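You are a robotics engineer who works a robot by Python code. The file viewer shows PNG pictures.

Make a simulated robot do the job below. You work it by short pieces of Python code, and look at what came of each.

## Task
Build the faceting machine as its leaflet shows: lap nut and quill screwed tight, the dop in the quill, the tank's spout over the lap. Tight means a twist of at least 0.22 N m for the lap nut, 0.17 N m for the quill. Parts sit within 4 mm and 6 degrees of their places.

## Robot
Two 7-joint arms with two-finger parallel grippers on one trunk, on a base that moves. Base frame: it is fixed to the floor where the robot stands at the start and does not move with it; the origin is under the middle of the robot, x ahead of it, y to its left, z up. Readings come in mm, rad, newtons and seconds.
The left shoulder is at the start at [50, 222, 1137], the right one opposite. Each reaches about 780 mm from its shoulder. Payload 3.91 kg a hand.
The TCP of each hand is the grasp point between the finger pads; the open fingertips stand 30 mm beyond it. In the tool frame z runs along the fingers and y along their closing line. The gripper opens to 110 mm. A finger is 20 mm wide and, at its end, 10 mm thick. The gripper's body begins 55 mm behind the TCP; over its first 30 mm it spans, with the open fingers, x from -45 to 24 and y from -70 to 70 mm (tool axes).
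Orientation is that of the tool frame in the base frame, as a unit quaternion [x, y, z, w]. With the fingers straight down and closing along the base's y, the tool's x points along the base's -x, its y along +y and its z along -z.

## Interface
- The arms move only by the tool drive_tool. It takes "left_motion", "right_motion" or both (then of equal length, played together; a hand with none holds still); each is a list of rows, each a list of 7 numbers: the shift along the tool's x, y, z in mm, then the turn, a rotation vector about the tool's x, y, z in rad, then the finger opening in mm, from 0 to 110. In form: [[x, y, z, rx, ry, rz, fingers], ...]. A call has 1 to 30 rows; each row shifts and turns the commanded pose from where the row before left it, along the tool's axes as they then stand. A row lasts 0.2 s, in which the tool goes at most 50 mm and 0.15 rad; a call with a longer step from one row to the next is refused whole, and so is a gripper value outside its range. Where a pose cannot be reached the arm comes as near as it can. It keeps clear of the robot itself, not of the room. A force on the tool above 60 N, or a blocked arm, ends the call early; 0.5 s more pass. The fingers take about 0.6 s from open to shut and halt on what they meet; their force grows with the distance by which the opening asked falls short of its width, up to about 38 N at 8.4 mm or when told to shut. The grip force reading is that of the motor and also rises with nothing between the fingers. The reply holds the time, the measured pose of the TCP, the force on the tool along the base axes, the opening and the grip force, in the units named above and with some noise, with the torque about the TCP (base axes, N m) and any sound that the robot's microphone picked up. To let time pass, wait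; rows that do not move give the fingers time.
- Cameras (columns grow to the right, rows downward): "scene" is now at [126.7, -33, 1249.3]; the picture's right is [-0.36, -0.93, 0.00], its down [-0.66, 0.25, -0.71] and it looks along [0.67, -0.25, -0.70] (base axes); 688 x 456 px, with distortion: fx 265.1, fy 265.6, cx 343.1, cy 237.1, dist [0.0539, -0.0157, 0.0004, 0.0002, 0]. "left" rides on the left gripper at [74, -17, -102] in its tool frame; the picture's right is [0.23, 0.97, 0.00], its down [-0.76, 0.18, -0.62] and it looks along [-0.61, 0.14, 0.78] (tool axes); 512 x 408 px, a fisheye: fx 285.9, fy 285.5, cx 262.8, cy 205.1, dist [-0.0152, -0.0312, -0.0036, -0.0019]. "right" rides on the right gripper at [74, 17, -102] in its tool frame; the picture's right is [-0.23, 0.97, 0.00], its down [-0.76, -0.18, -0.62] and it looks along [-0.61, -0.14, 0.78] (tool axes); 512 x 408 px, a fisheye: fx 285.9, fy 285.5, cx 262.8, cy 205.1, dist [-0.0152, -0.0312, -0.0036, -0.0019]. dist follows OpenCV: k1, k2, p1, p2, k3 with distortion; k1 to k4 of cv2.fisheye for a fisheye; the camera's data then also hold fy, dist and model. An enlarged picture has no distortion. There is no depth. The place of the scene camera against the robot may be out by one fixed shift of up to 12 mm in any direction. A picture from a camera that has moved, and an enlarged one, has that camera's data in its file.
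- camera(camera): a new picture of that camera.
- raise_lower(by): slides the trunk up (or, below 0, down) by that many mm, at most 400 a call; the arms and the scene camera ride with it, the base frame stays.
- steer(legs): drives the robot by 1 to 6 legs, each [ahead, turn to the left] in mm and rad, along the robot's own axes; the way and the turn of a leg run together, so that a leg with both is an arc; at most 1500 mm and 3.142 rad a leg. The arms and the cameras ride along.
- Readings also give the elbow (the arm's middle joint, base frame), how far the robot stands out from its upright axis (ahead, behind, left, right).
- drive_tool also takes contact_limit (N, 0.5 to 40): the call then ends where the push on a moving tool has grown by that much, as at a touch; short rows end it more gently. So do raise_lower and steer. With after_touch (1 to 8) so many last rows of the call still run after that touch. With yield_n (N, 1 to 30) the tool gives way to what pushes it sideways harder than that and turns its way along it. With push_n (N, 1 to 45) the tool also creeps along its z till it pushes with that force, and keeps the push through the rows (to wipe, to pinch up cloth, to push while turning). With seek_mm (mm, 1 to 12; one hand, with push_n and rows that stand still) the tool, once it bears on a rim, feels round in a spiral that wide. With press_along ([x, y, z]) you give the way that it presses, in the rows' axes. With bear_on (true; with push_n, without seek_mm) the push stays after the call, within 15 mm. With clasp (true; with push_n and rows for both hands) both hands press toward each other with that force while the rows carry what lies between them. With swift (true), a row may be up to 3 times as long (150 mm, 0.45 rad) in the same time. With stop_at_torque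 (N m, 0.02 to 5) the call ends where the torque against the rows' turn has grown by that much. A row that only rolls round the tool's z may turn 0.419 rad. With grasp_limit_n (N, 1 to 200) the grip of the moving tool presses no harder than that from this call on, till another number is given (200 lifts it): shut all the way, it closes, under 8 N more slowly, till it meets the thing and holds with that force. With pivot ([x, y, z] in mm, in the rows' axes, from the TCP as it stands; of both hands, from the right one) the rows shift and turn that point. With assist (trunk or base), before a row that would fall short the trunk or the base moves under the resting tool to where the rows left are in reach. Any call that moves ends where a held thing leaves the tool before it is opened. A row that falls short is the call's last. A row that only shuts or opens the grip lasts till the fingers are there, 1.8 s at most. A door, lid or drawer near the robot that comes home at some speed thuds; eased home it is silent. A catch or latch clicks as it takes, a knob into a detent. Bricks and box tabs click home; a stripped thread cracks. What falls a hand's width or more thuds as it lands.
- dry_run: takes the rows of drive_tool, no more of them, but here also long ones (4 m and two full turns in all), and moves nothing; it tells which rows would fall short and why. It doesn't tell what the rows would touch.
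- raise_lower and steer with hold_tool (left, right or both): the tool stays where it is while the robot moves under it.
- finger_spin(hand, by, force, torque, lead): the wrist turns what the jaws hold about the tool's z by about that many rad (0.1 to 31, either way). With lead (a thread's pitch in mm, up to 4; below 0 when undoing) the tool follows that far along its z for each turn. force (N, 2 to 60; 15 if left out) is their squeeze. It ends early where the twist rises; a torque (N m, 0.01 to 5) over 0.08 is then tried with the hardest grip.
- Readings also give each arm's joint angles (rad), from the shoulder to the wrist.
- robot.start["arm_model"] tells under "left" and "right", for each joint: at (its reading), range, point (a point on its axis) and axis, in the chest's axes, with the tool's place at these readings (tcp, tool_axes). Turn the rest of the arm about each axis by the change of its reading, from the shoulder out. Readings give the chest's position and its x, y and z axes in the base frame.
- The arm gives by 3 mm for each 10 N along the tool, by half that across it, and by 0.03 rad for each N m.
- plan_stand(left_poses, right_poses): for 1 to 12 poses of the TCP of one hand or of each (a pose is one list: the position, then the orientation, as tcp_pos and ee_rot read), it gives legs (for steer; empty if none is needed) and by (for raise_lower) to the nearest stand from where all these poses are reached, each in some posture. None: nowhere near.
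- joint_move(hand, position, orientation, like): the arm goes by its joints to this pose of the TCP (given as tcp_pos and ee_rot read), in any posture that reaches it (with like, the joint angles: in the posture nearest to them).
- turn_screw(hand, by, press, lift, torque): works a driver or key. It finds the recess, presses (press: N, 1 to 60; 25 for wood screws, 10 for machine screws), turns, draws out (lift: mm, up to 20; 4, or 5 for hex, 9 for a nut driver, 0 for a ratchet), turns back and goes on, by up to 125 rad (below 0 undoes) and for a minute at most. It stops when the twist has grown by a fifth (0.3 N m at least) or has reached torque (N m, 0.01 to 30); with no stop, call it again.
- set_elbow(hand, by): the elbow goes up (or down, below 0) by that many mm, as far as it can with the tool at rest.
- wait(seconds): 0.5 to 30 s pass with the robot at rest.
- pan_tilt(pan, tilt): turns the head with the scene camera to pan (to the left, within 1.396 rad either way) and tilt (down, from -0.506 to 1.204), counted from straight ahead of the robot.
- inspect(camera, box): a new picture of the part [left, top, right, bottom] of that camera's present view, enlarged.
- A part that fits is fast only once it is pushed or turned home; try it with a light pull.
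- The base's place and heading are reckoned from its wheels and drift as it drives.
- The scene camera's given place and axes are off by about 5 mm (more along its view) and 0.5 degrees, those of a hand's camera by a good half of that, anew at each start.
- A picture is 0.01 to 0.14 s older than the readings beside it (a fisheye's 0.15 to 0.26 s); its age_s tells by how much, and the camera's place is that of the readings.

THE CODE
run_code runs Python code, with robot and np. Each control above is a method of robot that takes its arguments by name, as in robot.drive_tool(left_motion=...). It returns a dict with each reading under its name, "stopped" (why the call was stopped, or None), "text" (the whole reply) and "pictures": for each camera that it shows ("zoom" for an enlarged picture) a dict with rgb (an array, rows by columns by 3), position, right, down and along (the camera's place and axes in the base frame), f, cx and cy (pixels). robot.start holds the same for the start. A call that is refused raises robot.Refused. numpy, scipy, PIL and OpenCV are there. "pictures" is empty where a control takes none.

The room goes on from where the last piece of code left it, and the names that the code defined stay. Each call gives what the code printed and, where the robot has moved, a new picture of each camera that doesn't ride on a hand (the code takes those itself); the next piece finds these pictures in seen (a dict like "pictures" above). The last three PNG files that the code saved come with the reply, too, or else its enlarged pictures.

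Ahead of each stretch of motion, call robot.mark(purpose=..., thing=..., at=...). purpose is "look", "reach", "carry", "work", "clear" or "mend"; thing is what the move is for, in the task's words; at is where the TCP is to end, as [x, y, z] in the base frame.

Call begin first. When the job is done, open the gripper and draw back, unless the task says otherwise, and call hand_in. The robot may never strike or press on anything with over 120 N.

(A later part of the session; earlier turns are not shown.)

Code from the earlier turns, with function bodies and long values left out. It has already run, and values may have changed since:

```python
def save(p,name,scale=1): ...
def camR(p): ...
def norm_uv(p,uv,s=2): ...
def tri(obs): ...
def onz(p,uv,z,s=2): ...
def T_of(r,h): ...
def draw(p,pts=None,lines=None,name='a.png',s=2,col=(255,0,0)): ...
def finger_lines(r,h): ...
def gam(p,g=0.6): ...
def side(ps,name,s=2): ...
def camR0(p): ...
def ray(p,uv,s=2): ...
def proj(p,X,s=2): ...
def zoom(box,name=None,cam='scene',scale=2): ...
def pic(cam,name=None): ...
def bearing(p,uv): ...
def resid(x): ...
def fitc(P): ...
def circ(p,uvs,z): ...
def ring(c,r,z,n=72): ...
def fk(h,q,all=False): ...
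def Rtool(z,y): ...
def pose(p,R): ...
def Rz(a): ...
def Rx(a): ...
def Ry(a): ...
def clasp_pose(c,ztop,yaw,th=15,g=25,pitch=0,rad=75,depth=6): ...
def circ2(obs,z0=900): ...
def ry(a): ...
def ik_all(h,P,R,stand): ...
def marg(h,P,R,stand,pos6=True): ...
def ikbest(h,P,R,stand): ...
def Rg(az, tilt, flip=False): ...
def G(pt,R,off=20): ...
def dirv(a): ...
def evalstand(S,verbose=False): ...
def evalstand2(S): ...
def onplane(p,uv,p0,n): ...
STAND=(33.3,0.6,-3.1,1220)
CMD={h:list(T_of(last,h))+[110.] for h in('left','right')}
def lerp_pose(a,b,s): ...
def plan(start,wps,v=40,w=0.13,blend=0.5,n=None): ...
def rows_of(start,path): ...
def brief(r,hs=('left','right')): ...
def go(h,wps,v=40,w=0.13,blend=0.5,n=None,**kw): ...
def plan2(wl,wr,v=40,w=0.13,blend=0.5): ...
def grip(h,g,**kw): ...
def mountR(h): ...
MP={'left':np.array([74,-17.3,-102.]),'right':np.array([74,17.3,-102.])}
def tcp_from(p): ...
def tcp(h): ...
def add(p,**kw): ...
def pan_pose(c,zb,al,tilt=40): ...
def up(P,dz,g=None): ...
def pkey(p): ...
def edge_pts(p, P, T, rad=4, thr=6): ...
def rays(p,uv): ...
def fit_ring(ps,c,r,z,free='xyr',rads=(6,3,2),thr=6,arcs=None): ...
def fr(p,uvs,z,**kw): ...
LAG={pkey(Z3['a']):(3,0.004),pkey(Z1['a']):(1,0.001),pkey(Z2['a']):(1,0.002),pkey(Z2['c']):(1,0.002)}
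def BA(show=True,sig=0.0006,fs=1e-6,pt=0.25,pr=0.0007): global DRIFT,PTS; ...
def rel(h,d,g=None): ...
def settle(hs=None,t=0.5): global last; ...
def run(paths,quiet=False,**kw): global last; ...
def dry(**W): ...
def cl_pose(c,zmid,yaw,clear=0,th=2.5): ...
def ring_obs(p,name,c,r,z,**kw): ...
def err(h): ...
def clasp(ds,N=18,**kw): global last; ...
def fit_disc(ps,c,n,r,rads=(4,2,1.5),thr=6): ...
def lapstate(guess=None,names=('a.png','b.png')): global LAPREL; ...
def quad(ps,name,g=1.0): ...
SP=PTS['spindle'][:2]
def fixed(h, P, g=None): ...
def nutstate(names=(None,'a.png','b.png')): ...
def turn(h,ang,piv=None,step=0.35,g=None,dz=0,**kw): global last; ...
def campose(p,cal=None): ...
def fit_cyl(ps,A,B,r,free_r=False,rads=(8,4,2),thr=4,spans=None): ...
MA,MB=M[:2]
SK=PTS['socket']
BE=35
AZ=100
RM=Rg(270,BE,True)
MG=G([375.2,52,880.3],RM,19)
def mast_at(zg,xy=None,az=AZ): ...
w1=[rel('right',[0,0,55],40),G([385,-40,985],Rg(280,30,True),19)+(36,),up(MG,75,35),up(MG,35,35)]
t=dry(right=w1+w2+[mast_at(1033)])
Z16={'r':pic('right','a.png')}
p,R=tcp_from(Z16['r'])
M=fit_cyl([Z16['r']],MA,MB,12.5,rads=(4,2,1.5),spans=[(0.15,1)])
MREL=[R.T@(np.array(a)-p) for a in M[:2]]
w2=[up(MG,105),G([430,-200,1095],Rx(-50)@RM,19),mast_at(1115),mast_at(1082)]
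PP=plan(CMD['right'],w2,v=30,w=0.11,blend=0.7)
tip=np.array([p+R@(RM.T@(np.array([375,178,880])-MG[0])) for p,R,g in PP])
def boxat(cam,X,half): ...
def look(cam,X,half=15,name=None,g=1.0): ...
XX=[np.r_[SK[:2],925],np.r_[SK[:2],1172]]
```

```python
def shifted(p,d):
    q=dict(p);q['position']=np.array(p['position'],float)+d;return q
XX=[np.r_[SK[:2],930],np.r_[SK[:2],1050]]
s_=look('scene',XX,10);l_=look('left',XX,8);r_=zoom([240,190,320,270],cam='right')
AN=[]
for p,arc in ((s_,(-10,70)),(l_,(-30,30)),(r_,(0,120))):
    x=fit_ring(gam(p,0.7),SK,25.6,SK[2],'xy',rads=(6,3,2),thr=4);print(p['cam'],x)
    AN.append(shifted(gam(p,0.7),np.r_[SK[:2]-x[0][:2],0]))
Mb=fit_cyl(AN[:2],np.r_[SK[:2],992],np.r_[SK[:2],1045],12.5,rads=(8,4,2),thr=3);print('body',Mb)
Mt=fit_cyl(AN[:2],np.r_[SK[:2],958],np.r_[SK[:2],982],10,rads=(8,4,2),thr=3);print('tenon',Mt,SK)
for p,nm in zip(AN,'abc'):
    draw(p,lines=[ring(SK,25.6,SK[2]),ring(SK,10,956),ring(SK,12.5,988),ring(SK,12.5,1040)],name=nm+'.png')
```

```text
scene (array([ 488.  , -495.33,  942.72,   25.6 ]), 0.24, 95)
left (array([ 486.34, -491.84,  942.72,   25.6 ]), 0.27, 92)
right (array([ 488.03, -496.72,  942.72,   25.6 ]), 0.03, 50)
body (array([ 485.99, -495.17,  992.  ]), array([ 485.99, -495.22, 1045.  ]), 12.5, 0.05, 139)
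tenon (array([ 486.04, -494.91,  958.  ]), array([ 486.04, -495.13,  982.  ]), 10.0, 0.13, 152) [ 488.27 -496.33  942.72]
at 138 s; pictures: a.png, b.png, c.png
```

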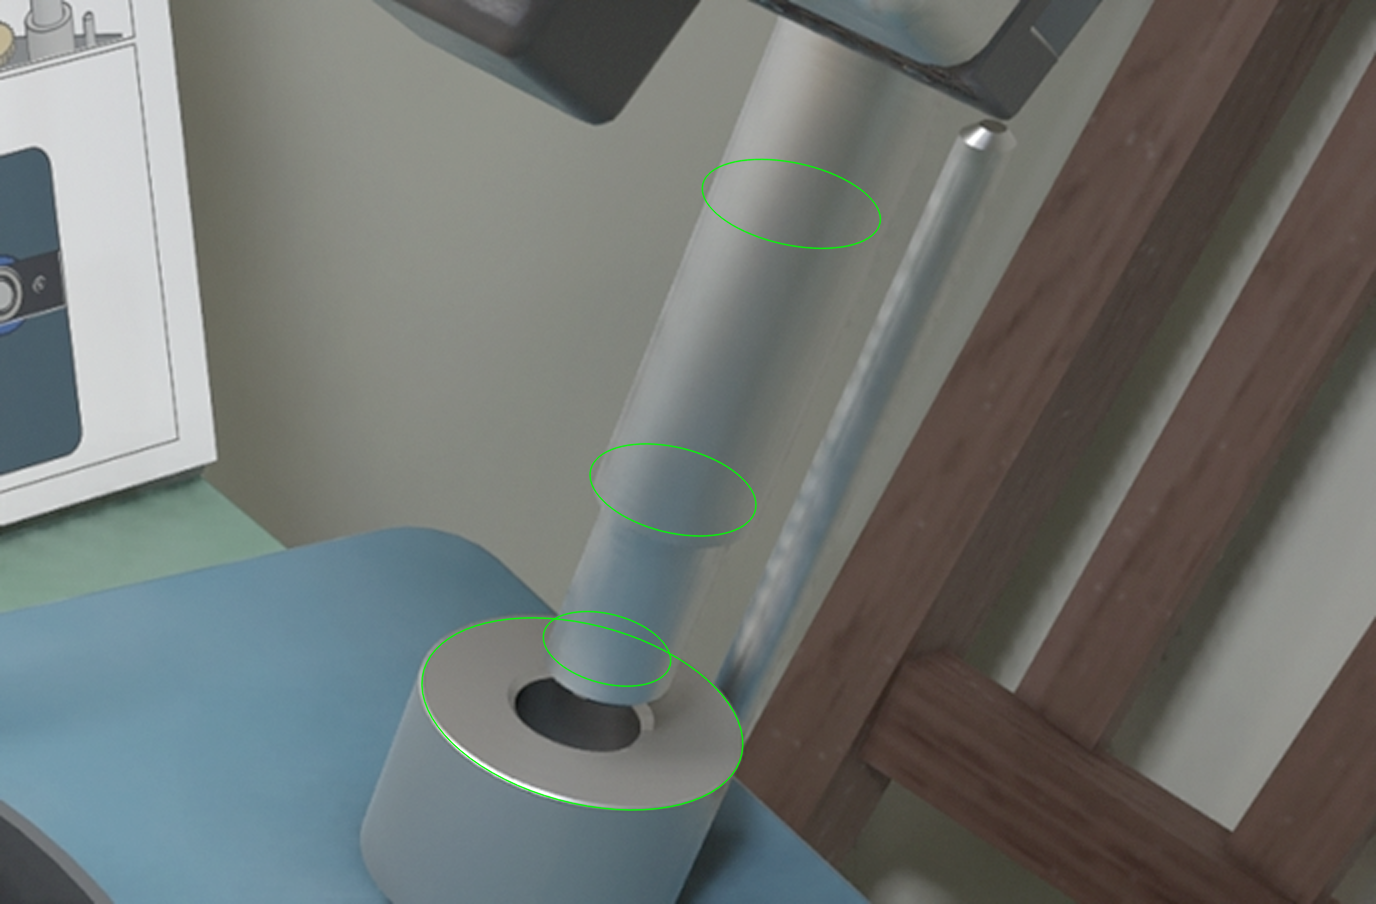

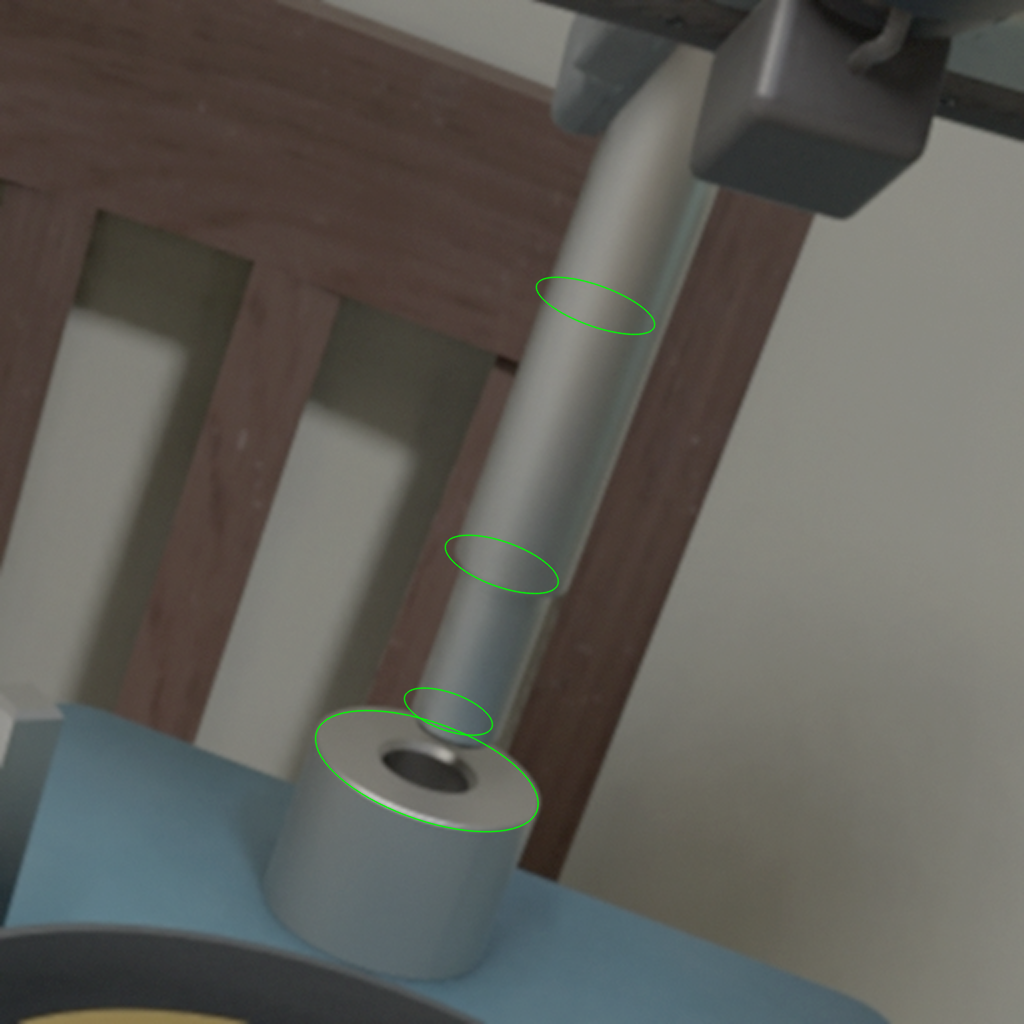

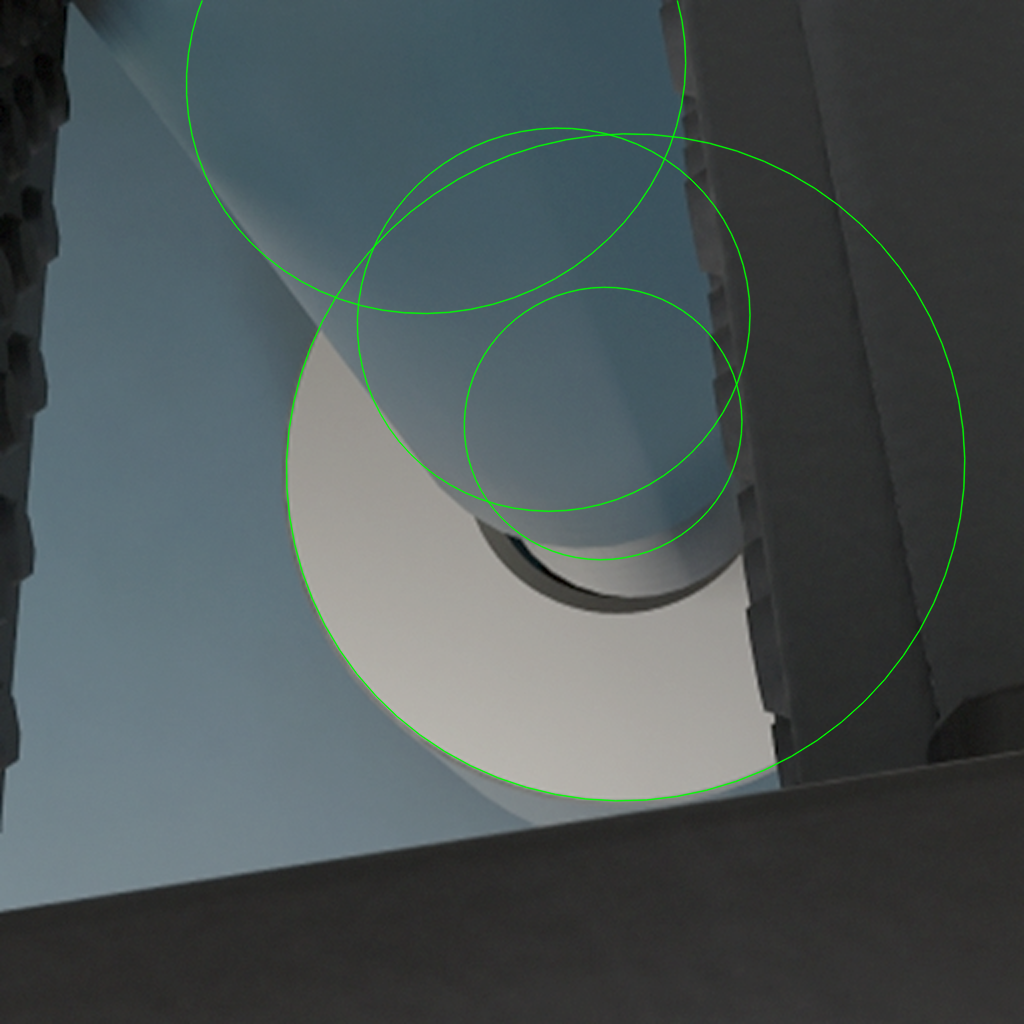

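```python
z0=tcp('right')[0][2]
r=go('right',[rel('right',[2.25,-1.35,-3]),rel('right',[2.25,-1.35,-50])],v=4,blend=0,contact_limit=14)
settle(['right']);print('sunk',z0-tcp('right')[0][2])
s_=look('scene',XX,10,'a.png',0.7);l_=look('left',XX,8,'b.png',0.7)
```

```text
right tcp [ 486.9 -481.5 1045.9] err [-0.92  0.85  3.  ] rot err [-0.48 -0.14 -0.35] F [-1.2, -1.2, 4.7] M [0.03, 0.11, -0.06] gap 24.3 37.7 q [1.901, 0.955, -2.241, 1.738, -2.271, 1.679, 2.18] elb [233.5, -470.3, 1269.0]
t 141.3 right joints allow a turn about the tool's z of: [0.873, -5.236] | chest position: [31.8, -0.5, 1221.5] | stops so far: 1
right at [ 487.7  -481.98 1046.71] err [-0.12  0.38  3.82] [-0.47 -0.06 -0.3 ] F [0.12, -1.58, 4.75] M [0.0, 0.15, -0.02] gap 24.3
sunk 44.46703089670427
at 142 s; pictures: scene, a.png, b.png
```

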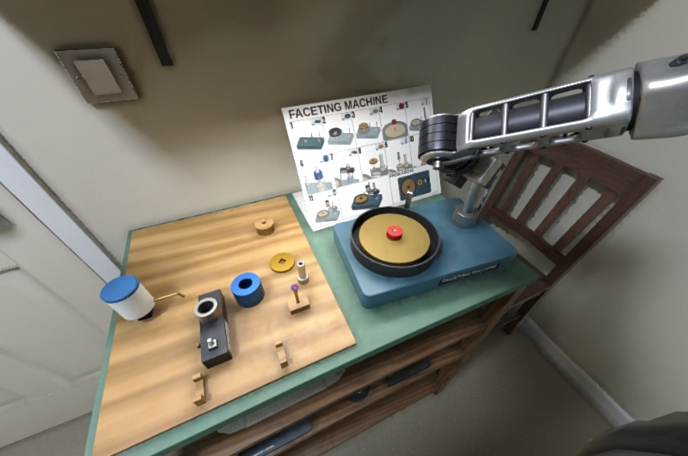

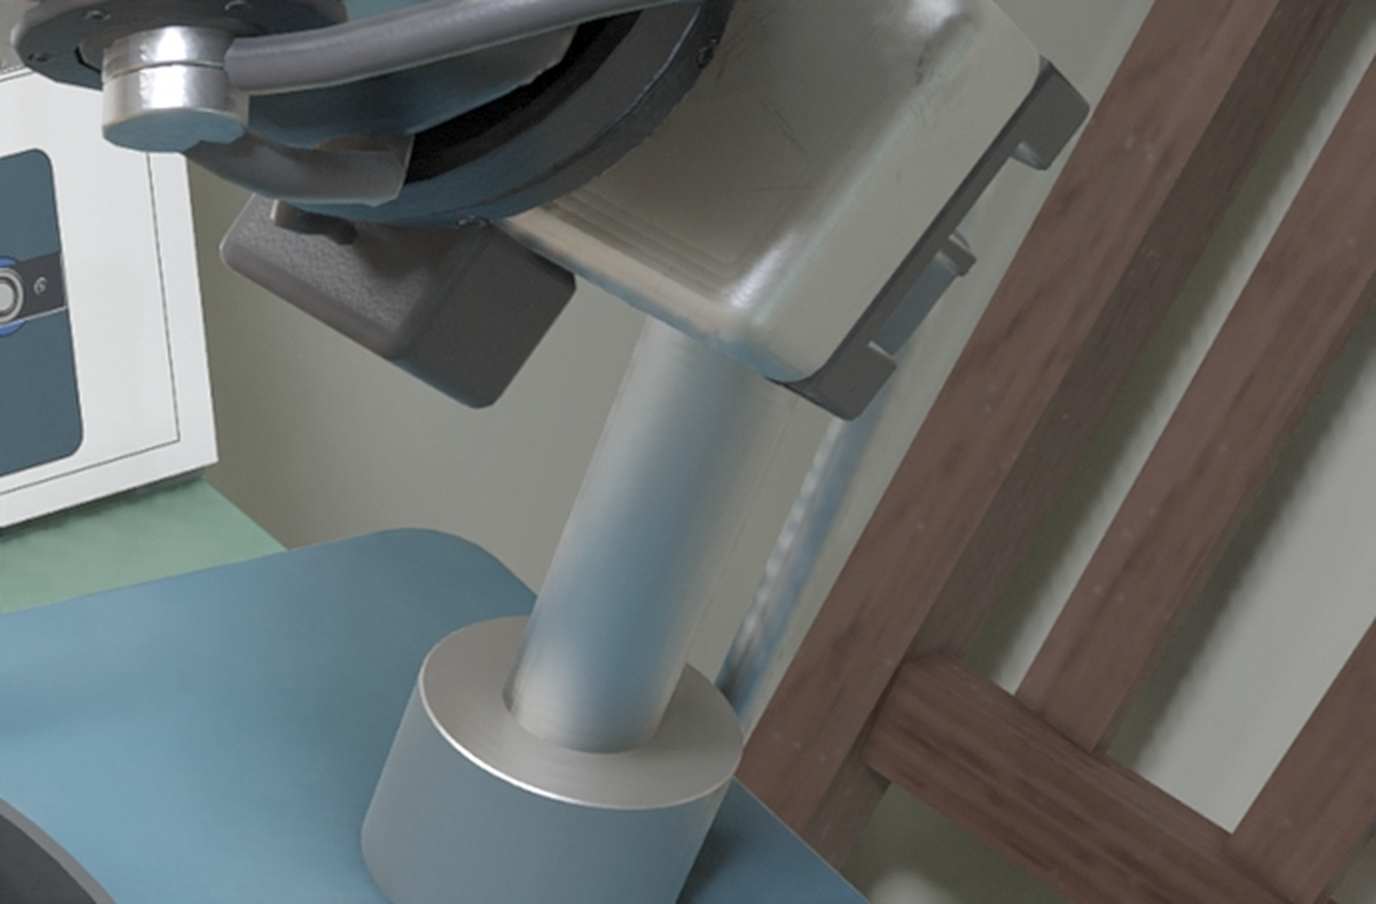

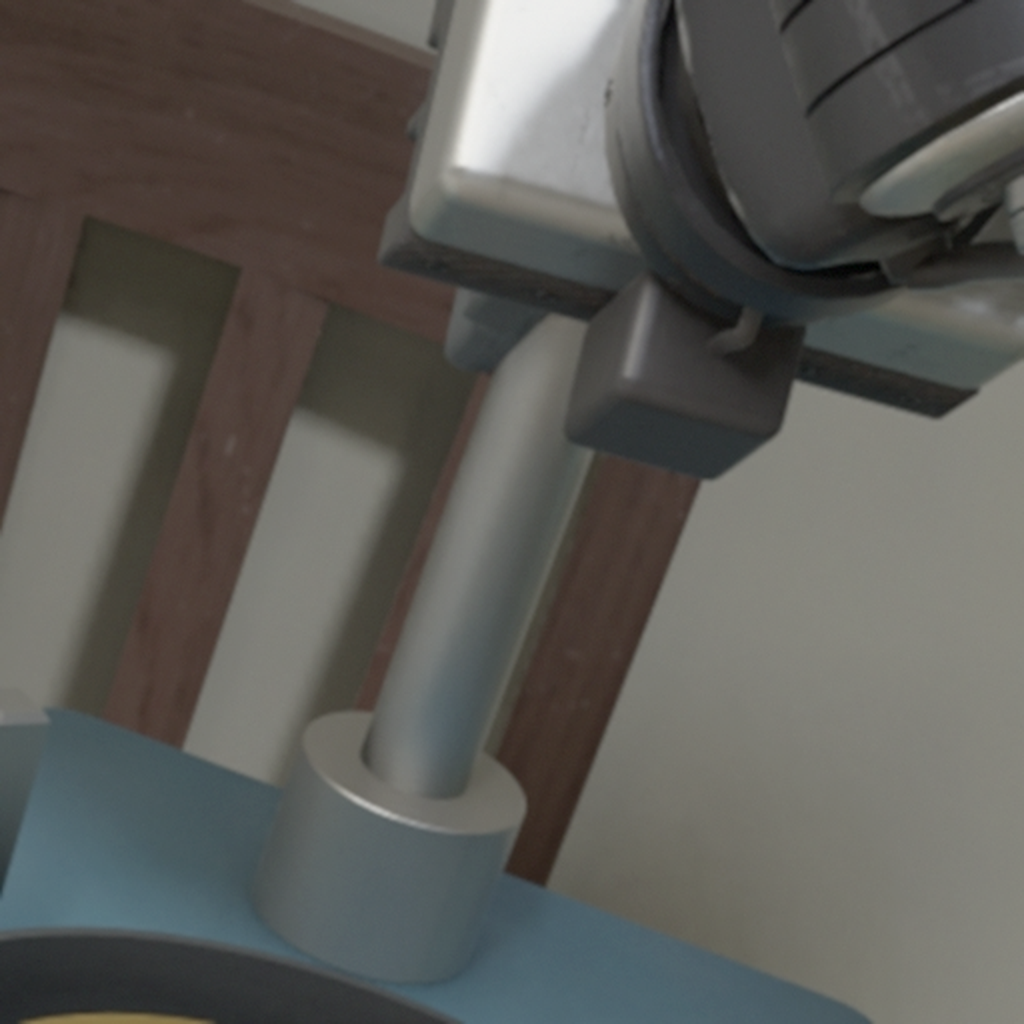

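```python
robot.mark(purpose='work',thing='mast',at=list(map(float,tcp('right')[0])))
z0=tcp('right')[0][2]
r=go('right',[rel('right',[0,0,-4])],v=2);print('sunk',z0-tcp('right')[0][2])
def boxpts(x,y,z,s=4):
    g=np.stack(np.meshgrid(*[np.linspace(a,b,max(2,int(np.ceil(abs(b-a)/s))+1)) for a,b in (x,y,z)],indexing='ij'),-1)
    m=np.ones(g.shape[:3],bool);m[1:-1,1:-1,1:-1]=False;return g[m]
def hand_pts(h,g):
    d={}
    d['tip']=np.vstack([boxpts((-10,10),(s*g/2,s*(g/2+11)),(4,30),2) for s in(1,-1)])
    d['finger']=np.vstack([boxpts((-10,10),(s*g/2,s*(g/2+19)),(-42,4),3) for s in(1,-1)]+[boxpts((-12,12),(s*g/2,s*(g/2+22)),(-70,-40)) for s in(1,-1)])
    d['body']=np.vstack([boxpts((-24,24),(-61,61),(-72,-55)),boxpts((-26,26),(-61,61),(-107,-72))])
    d['motor']=boxpts((-48,-24),(-19,19),(-114,-72))
    a=np.linspace(0,6.28,30);d['wrist']=np.vstack([np.c_[r_*np.cos(a),r_*np.sin(a),0*a+z] for r_,z in((40,-107),(42,-120),(42,-135),(45,-160),(58,-190),(45,-220))])
    d['cam']=np.vstack([boxpts((-16,16),(-16,16),(-32,3))@mountR(h).T+MP[h],np.linspace(MP[h]+[5,0,-15],[35,0,-130],10)])
    return d
def sd_cyl(P,c,r,z0,z1):
    a=np.linalg.norm(P[:,:2]-np.array(c[:2]),axis=1)-r;b=np.maximum(z0-P[:,2],P[:,2]-z1)
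    return np.hypot(np.maximum(a,0),np.maximum(b,0))+np.minimum(np.maximum(a,b),0)
def sd_box(P,c,half,R=np.eye(3)):
    q=np.abs((P-c)@R)-half;return np.linalg.norm(np.maximum(q,0),axis=1)+np.minimum(q.max(1),0)
OBST={'board':lambda P:sd_box(P,[590,-155,800],[270,425,59.3]),
 'head':lambda P:sd_box(P,[475,87.4,873.5],[68,20,14.5]),'sleeve':lambda P:sd_cyl(P,[489,87.4],19,887,916),'stud':lambda P:sd_cyl(P,[427,87.4],5,887,910),
 'dop':lambda P:np.minimum(sd_cyl(P,[460,-67],9,912,931),sd_cyl(P,[458.5,-67],4,870,915)),'block':lambda P:sd_box(P,[457.7,-67,867],[14,20,8.3]),
 'quill':lambda P:np.minimum(sd_cyl(P,[514.5,-95],8,859,918),sd_cyl(P,[514.5,-95],12.5,859,876)),'gear':lambda P:sd_cyl(P,[579.5,-65.5],29,859,868),
 'tank':lambda P:sd_cyl(P,[562,206.5],28.5,859,952),'spout':lambda P:sd_box(P,[562,155,882],[4,28,11]),
 'rests':lambda P:np.minimum(sd_box(P,[375,-15,868],[21,5.5,11]),sd_box(P,[375,117,868],[21,5.5,11])),'pin':lambda P:sd_cyl(P,[452,117],3.5,859,870),
 'stand':lambda P:sd_cyl(P,[712.5,-55],26,859,893),
 'machine':lambda P:sd_box(P,[485,-370,880],[110,180,27],Rz(-5.8)),'pan':lambda P:sd_cyl(P,SP,95,906,939.5),'nut':lambda P:sd_cyl(P,SP,17,930,950.5),
 'post':lambda P:sd_cyl(P,PTS['posttop'],8.5,906,975.5),'rod':lambda P:sd_cyl(P,PTS['rod'],4,906,1047),'mast':lambda P:sd_cyl(P,SK,12.5,940,1122),'socket':lambda P:sd_cyl(P,SK,26,906,943),
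 'leaflet':lambda P:sd_box(P,[734,-380,986],[2,214,148],Ry(30.6))}
def clearance(h,path,skip=(),top=5):
    best={}
    for p,R,g in path:
        for part,Q in hand_pts(h,g).items():
            W=Q@R.T+p
            for k,f in OBST.items():
                if k in skip: continue
                d=float(f(W).min())
                if d<best.get(k,(1e9,))[0]: best[k]=(round(d,1),part)
    return sorted(best.items(),key=lambda kv:kv[1])[:top]
CO=PTS['collar'];print(CO)
for az in (125,135,145,185,190):
    P=G(np.r_[CO[:2],893],Rg(az,50),21);print(az,round(marg('right',*P,STAND),2),clearance('right',[P+(66,)],top=4))
for az in (90,100,110):
    print(az,[round(marg('right',*G(np.r_[SK[:2],z],Rg(az,50),21),STAND),2) for z in (977,1180)],clearance('right',[G(np.r_[SK[:2],z],Rg(az,50),21)+(65,) for z in (977,1000,1030)],top=4))
```

```text
right tcp [ 486.9 -481.1 1045.9] err [-0.92  1.25  7.  ] rot err [-0.67 -0.12 -0.27] F [-2.6, -2.1, 13.2] M [0.04, 0.27, 0.04] gap 24.3 37.8 q [1.897, 0.951, -2.241, 1.735, -2.272, 1.679, 2.18] elb [237.8, -469.3, 1267.8]
t 142.8 right joints allow a turn about the tool's z of: [0.873, -5.236] | chest position: [31.9, -0.7, 1221.0] | stops so far: 1
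sunk -1.5539367906442294
[521.24  16.93 904.01]
125 0.02 [('sleeve', (5.3, 'motor')), ('head', (12.4, 'finger')), ('stud', (16.4, 'motor')), ('board', (20.3, 'tip'))]
135 0.13 [('sleeve', (7.0, 'finger')), ('head', (8.4, 'finger')), ('stud', (10.7, 'motor')), ('board', (20.3, 'tip'))]
145 0.21 [('sleeve', (3.1, 'finger')), ('head', (7.4, 'tip')), ('stud', (11.4, 'motor')), ('board', (20.3, 'tip'))]
185 0.25 [('sleeve', (2.0, 'finger')), ('head', (6.0, 'tip')), ('dop', (8.3, 'body')), ('board', (20.3, 'tip'))]
190 0.19 [('dop', (2.1, 'body')), ('sleeve', (4.0, 'finger')), ('head', (5.8, 'tip')), ('board', (20.3, 'tip'))]
90 [np.float64(0.36), np.float64(0.25)] [('mast', (16.0, 'cam')), ('socket', (21.6, 'tip')), ('rod', (31.3, 'tip')), ('post', (45.6, 'body'))]
100 [np.float64(0.41), np.float64(0.28)] [('mast', (16.0, 'cam')), ('socket', (21.6, 'tip')), ('rod', (26.1, 'tip')), ('post', (47.7, 'body'))]
110 [np.float64(0.42), np.float64(0.29)] [('mast', (16.0, 'cam')), ('rod', (20.6, 'tip')), ('socket', (21.6, 'tip')), ('post', (55.9, 'body'))]
at 143 s; pictures: scene
```

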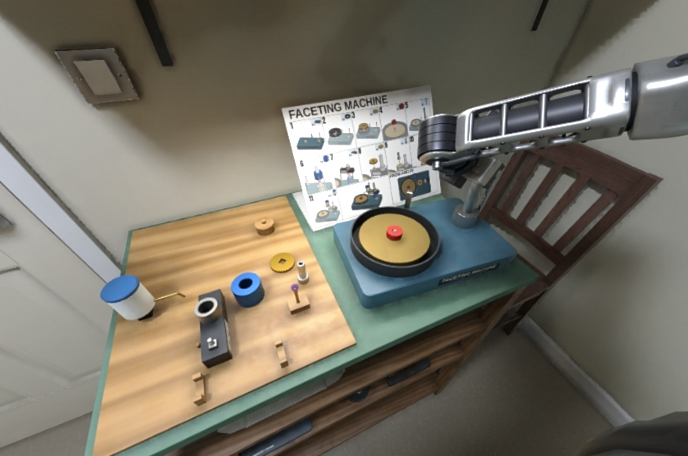

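```python
RC=Rg(137,50);CG=G(np.r_[CO[:2],893],RC,21)
def collar_at(z,xy=None): return G(np.r_[SK[:2] if xy is None else xy,z],Rg(110,50),21)
w1=[rel('right',np.array([0,0,20])+55*dirv(100),40),up(CG,110,66),up(CG,40,66)]
t=dry(right=w1+[CG,up(CG,100),collar_at(1190,[490,-400]),collar_at(1170),collar_at(977)]);print(t)
if t.startswith('every'):
    robot.mark(purpose='clear',thing='mast',at=list(map(float,w1[0][0])))
    p0,R0_,_=CMD['right']
    run({'right':[(p0+[0,0,5],R0_,0),(p0+[0,0,5],R0_,36)]},quiet=True)
    PP=plan(CMD['right'],w1,blend=0.5);print(clearance('right',PP))
    robot.mark(purpose='reach',thing='collar',at=list(map(float,CG[0])))
    r=run({'right':PP});settle(['right'])
    XM=[np.r_[SK[:2],925],np.r_[SK[:2],1135]]
    Z18={'r':pic('right','a.png'),'s':look('scene',XM,10,'b.png',0.7),'l':look('left',XM,8,'c.png',0.7)}
```

```text
every row is in reach
[('mast', (4.0, 'tip')), ('rod', (26.1, 'tip')), ('sleeve', (37.0, 'finger')), ('head', (37.6, 'tip')), ('stud', (47.1, 'motor'))]
right tcp [509.5  28.1 945.5] err [ 0.02  0.19 -1.  ] rot err [ 0.06 -0.06 -0.23] F [0.0, 0.3, -0.7] M [0.01, 0.0, -0.02] gap 65.6 0.0 q [1.524, -0.346, -2.089, 1.178, -2.084, 1.672, 2.334] elb [351.9, -126.1, 1196.1]
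t 147.8 right joints allow a turn about the tool's z of: [1.047, -5.236] | chest position: [32.4, -0.2, 1220.6] | stops so far: 1
right at [508.5   29.65 946.61] err [-0.98  1.75  0.11] [ 0.04  0.06 -0.21] F [-0.09, -0.42, 0.12] M [-0.01, -0.01, -0.01] gap 65.6
at 148 s; pictures: scene, a.png, b.png, c.png
```

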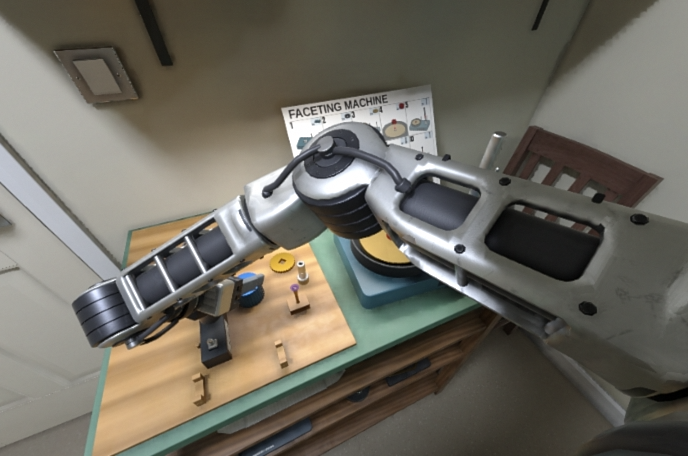

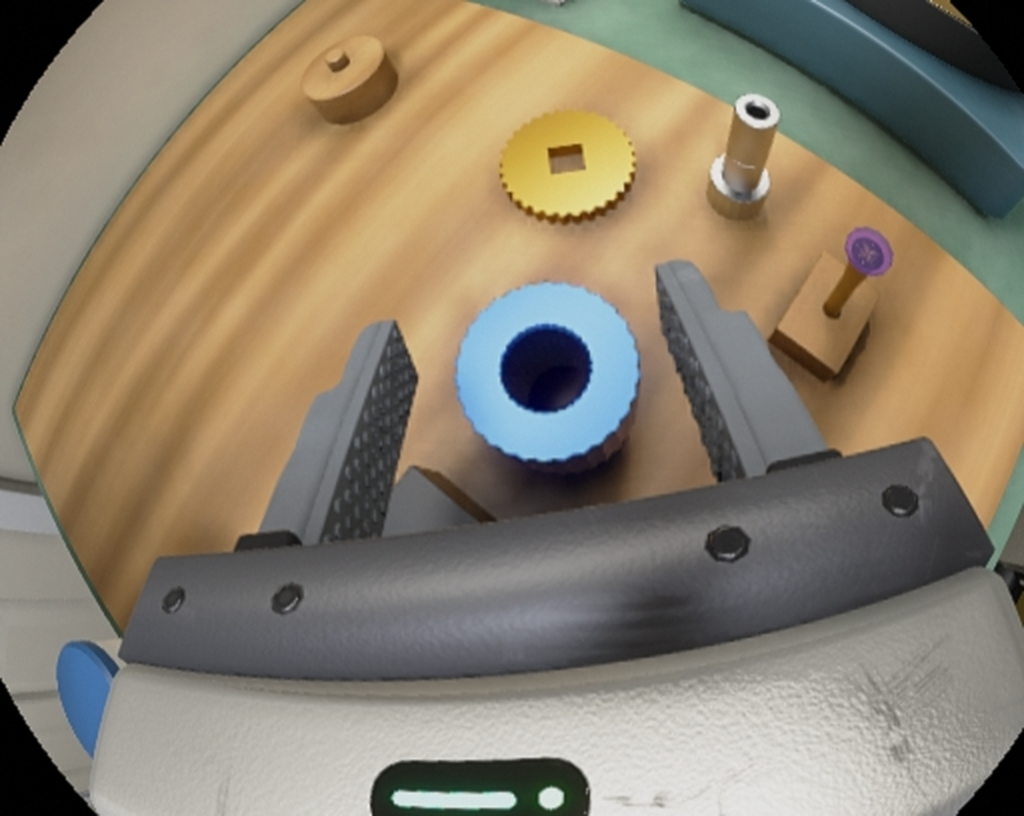

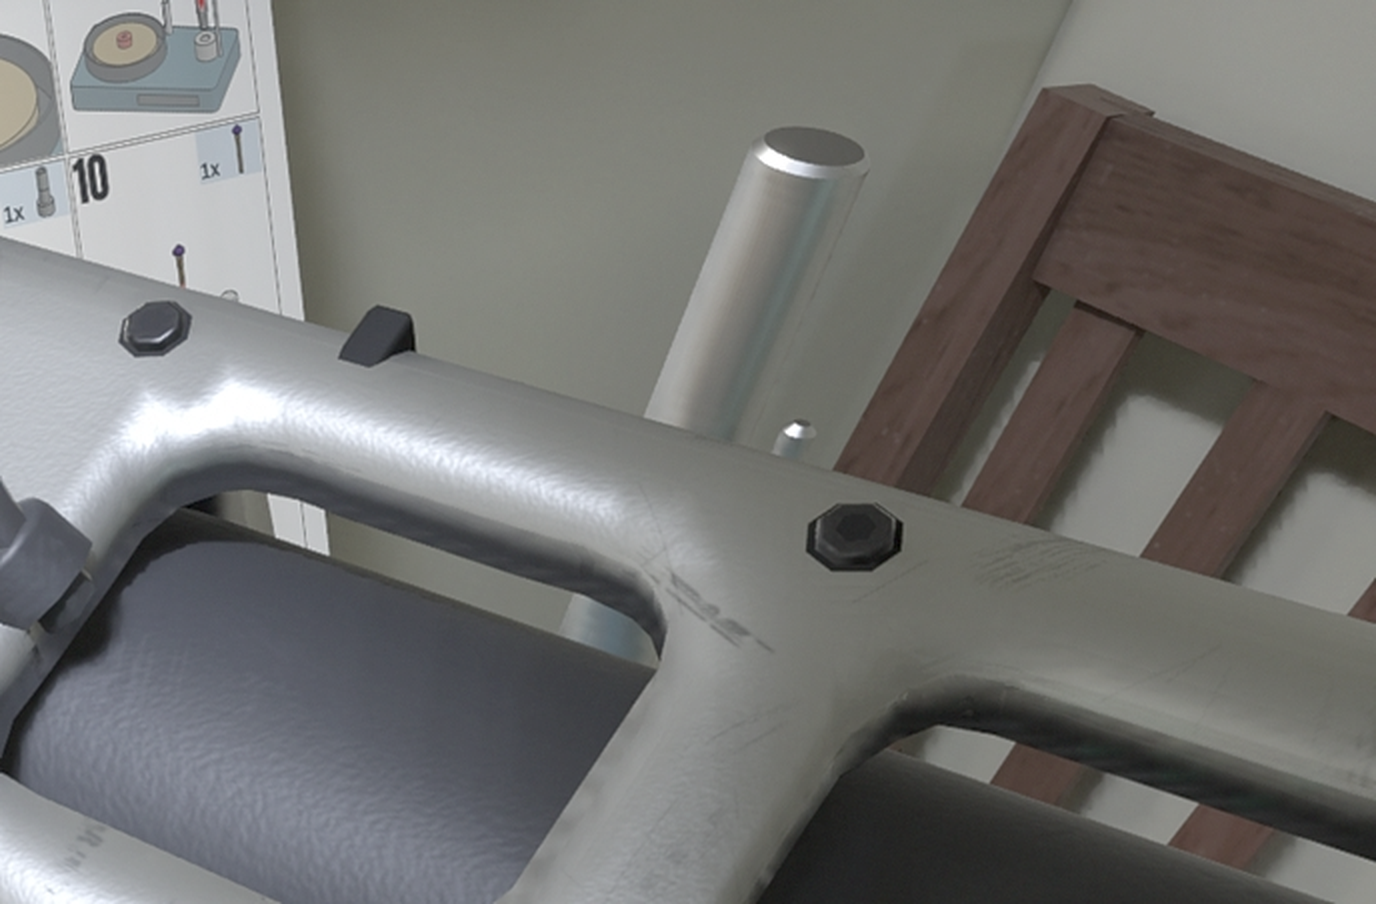

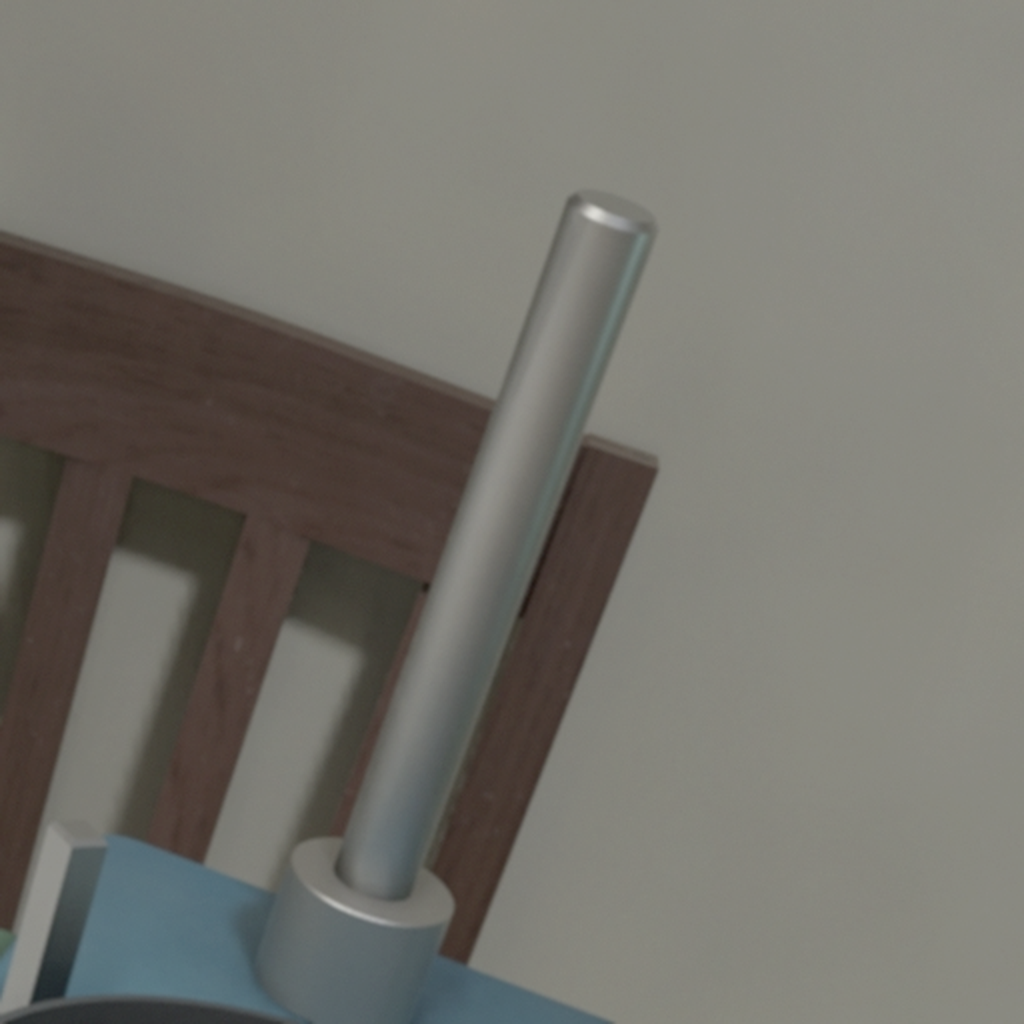

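```python
add(Z18['s'],mtop=(813,146),rod=(801,422));add(Z18['l'],mtop=(614,206),posttop=(79,832))
Z18['a']=zoom([235,35,460,195],'a.png',cam='right');Z18['b']=zoom([215,130,335,245],cam='right')
x=fr(Z18['r'],[(455,372),(485,305),(548,281),(612,305),(641,370),(610,435),(548,462),(485,437)],904);print(x,fit_ring(Z18['b'],x[0],27.2,904,rads=(8,5,3)))
```

```text
(array([521.59,  18.18, 904.  ,  27.11]), 0.18, 120) (array([521.07,  18.23, 904.  ,  27.1 ]), 0.21, 120)
at 148 s; pictures: a.png
```

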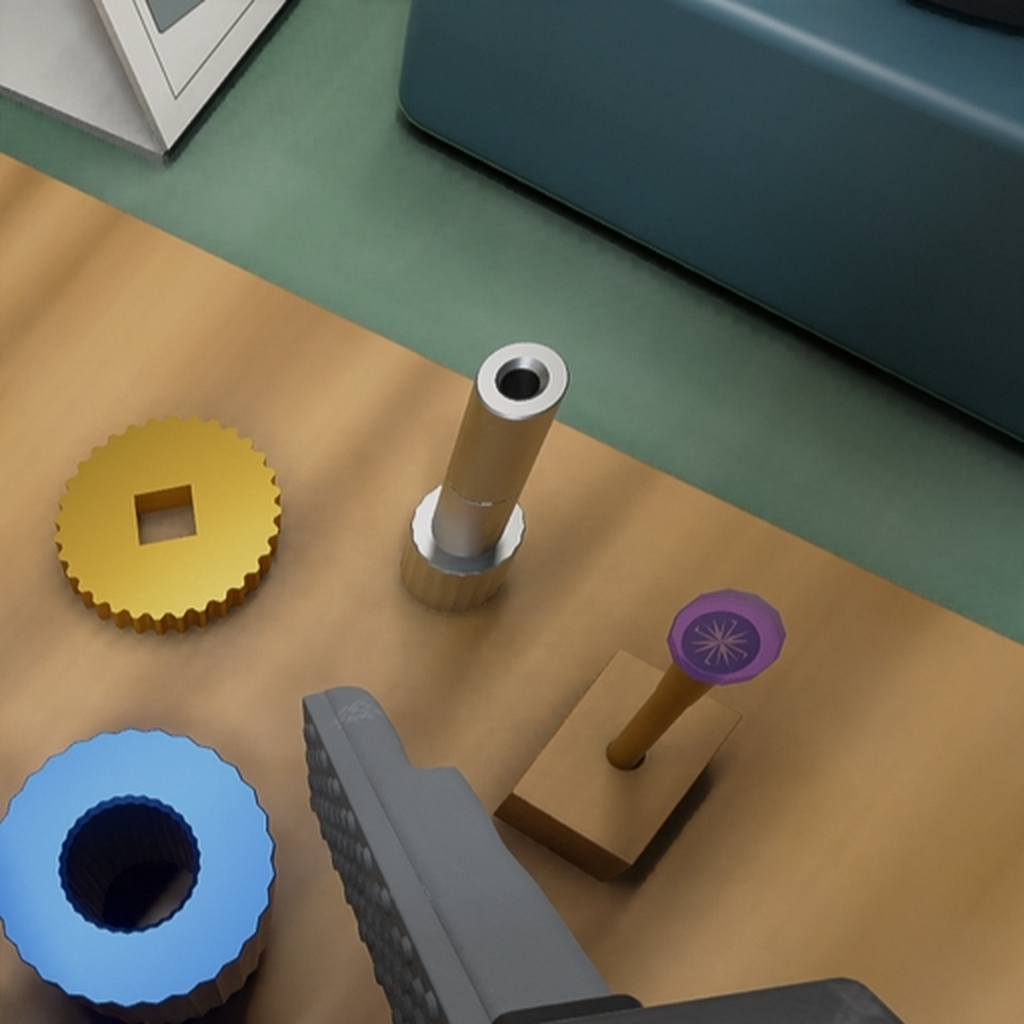

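```python
add(Z18['a'],gearA=(134,495),gearB=(191,484),gearC=(197,535),gearD=(139,545),quill=(522,378),blkA=(512,792),blkB=(631,866),blkC=(741,716),collar=(130,863),gem=(727,637),dophole=(626,753),leafc=(168,149))
LAG[pkey(Z18['l'])]=(0.7,0.002)
BA(['mtop','rod','socket','collar','gem','dophole','quill'],pt=0.7,pr=0.001);SK=PTS['socket'];CO=PTS['collar']
CG=G(np.r_[521.2,17.6,893],RC,21)
r=go('right',[(CG[0]+[0.5,-0.8,-0.5],RC,64)],v=16,quiet=True)
r=grip('right',0);settle(['right'])
z=zoom([200,100,340,240],cam='right');p,R=tcp_from(z);x=fit_ring(z,CO,27.1,904,'xyz',rads=(12,6,3));COREL=R.T@(x[0][:3]-p);print(x,COREL)
MT=PTS['mtop']
w2=[up(CG,100),collar_at(1185,[495,-390]),collar_at(1185,MT[:2]),collar_at(MT[2]+34+9,MT[:2])]
PP=plan(CMD['right'],w2,v=36,blend=0.5);print(clearance('right',PP[2:]))
robot.mark(purpose='carry',thing='collar',at=list(map(float,collar_at(977)[0])))
r=run({'right':PP});settle(['right'])
XT=[np.r_[SK[:2],1090],np.r_[SK[:2],1180]]
Z19={'r':zoom([200,100,350,260],'a.png',cam='right'),'s':look('scene',XT,20,'b.png',0.7),'l':look('left',XT,14,'c.png',0.7)}
```

```text
cost 109.8 861 drift [-1.02 -0.76 -0.07] [  9.74  55.58  29.93  23.08  25.22  45.99 -63.69] f% [-0. -0.  0.]
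scene [-7.88 -1.42 -3.32] [-0.05 -0.08  0.1 ] [0.6  0.57 0.58] [0.06 0.06 0.05]
left [-0.54 -1.93  2.4 ] [0.18 0.31 0.15] [0.44 0.41 0.52] [0.05 0.05 0.06]
right [-1.49 -0.21  5.13] [0.22 0.15 0.04] [0.37 0.37 0.52] [0.05 0.06 0.06]
0 scene [ 126.7  -33.  1249.3] [-0.55 -0.53 -0.01] [ 0.01 -0.   -0.03]
1 left [ 262.3   42.7 1197. ] [ 0.33 -0.26 -0.33] [-0.01  0.1  -0.03]
2 scene [ 157.6  -40.8 1332.9] [ 0.44 -0.   -0.43] [-0.   -0.03 -0.04]
3 right [ 411.6   93.5 1045.9] [-0.15  0.73  0.29] [-0.01 -0.01  0.01]
5 right [ 223.8 -151.4 1308.3] [0.07 0.37 0.07] [0.   0.02 0.02]
6 right [ 246.1 -164.2 1394.8] [0.12 0.17 1.24] [-0.03 -0.01 -0.06]
7 scene [ 127.   -33.  1332.9] [-0.4  -0.37  0.24] [ 0.02 -0.01  0.02]
8 left [ 660.   121.1 1068. ] [ 1.1  -0.6  -4.71] [ 0.06 -0.06 -0.1 ]
10 left [ 520.6 -192.3 1104.8] [ 0.04 -0.35 -0.54] [ 0.06 -0.02  0.06]
13 left [ 423.9 -264.8 1101.8] [-0.16  1.11  0.12] [-0.02 -0.   -0.01]
14 right [ 246.2 -164.3 1394.8] [0.18 0.36 0.07] [-0.02  0.01 -0.  ]
15 left [ 425.2 -264.4 1083.6] [-0.3   0.65 -0.07] [-0.01 -0.   -0.01]
16 right [ 355.5 -318.8 1021.5] [-0.11 -0.31  0.03] [ 0. -0. -0.]
17 left [ 520.5 -192.3 1077.8] [-0.03 -0.45  0.05] [ 0.01 -0.   -0.  ]
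19 left [ 531.1  360.6 1290.1] [ 0.12 -0.81  0.16] [ 0.03 -0.02  0.  ]
20 scene [ 158.   -41.  1332.2] [-0.07  0.39  0.09] [-0.03 -0.01  0.01]
21 left [ 532.3  359.  1289. ] [ 0.16 -0.32 -0.05] [0.1  0.04 0.05]
24 right [ 564.6  -76.4 1004.5] [-0.53 -1.08 -0.83] [ 0.02 -0.01 -0.02]
25 left [ 730.6   69.7 1060.4] [-0.28  0.22  1.05] [-0.03 -0.06  0.04]
[('blkB', 'right', 6, 2.3), ('leafc', 'left', 25, 2.2), ('boardBR', 'right', 6, 2.0), ('headA', 'right', 5, 1.9), ('stud', 'scene', 2, 1.9)]
quill [514.56 -95.08 916.01] [0.38 0.35 0.52]
collar [521.27  17.17 903.35] [0.36 0.33 0.5 ]
socket [ 488.23 -495.9   942.25] [0.6  0.85 0.7 ]
rod [ 485.05 -528.86 1045.91] [0.73 1.09 0.69]
gem [460.55 -66.72 920.14] [0.37 0.36 0.54]
dophole [457.71 -66.75 874.36] [0.38 0.37 0.59]
mtop [ 488.7  -495.85 1121.39] [0.89 1.44 0.77]
right tcp [510.6  27.6 907.8] err [ 0.67 -0.17  1.8 ] rot err [ 0.12 -0.2  -0.17] F [-0.8, -0.1, 1.4] M [0.05, 0.08, 0.03] gap 54.9 37.4 q [1.386, -0.347, -2.089, 1.091, -2.21, 1.653, 2.318] elb [345.8, -122.9, 1162.5]
t 150.5 left_mean force: [-0.06, -0.27, 0.26] | right_mean force: [-1.49, 0.3, 1.13] | right joints allow a turn about the tool's z of: [0.873, -5.236] | chest position: [32.4, -1.1, 1222.7] | stops so far: 1
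right at [508.36  28.31 906.39] err [-1.58  0.54  0.39] [ 0.09 -0.09  0.02] F [0.08, 0.07, 0.44] M [0.11, 0.05, 0.06] gap 54.9
(array([520.26,  17.1 , 903.16,  27.1 ]), 0.22, 119) [ 8.03  0.09 14.6 ]
[('mast', (28.9, 'tip')), ('sleeve', (66.7, 'finger')), ('head', (80.8, 'tip')), ('stud', (83.4, 'motor')), ('dop', (86.2, 'tip'))]
right tcp [ 484.  -480.2 1177.7] err [ 0.8   0.53 -0.19] rot err [ 0.04  0.17 -0.39] F [-0.8, -0.3, -1.6] M [0.03, 0.02, 0.02] gap 54.9 38.7 q [2.293, 1.066, -2.227, 1.822, -2.101, 1.698, 1.78] elb [183.5, -485.9, 1317.8]
t 155.8 right joints allow a turn about the tool's z of: [1.222, -4.712] | chest position: [33.8, 0.2, 1222.3] | stops so far: 1
right at [ 481.78 -479.25 1177.24] err [-1.42  1.48 -0.66] [-0.04  0.28 -0.35] F [0.01, 0.06, -2.62] M [0.02, -0.03, 0.01] gap 54.9
at 156 s; pictures: scene, a.png, b.png, c.png
```

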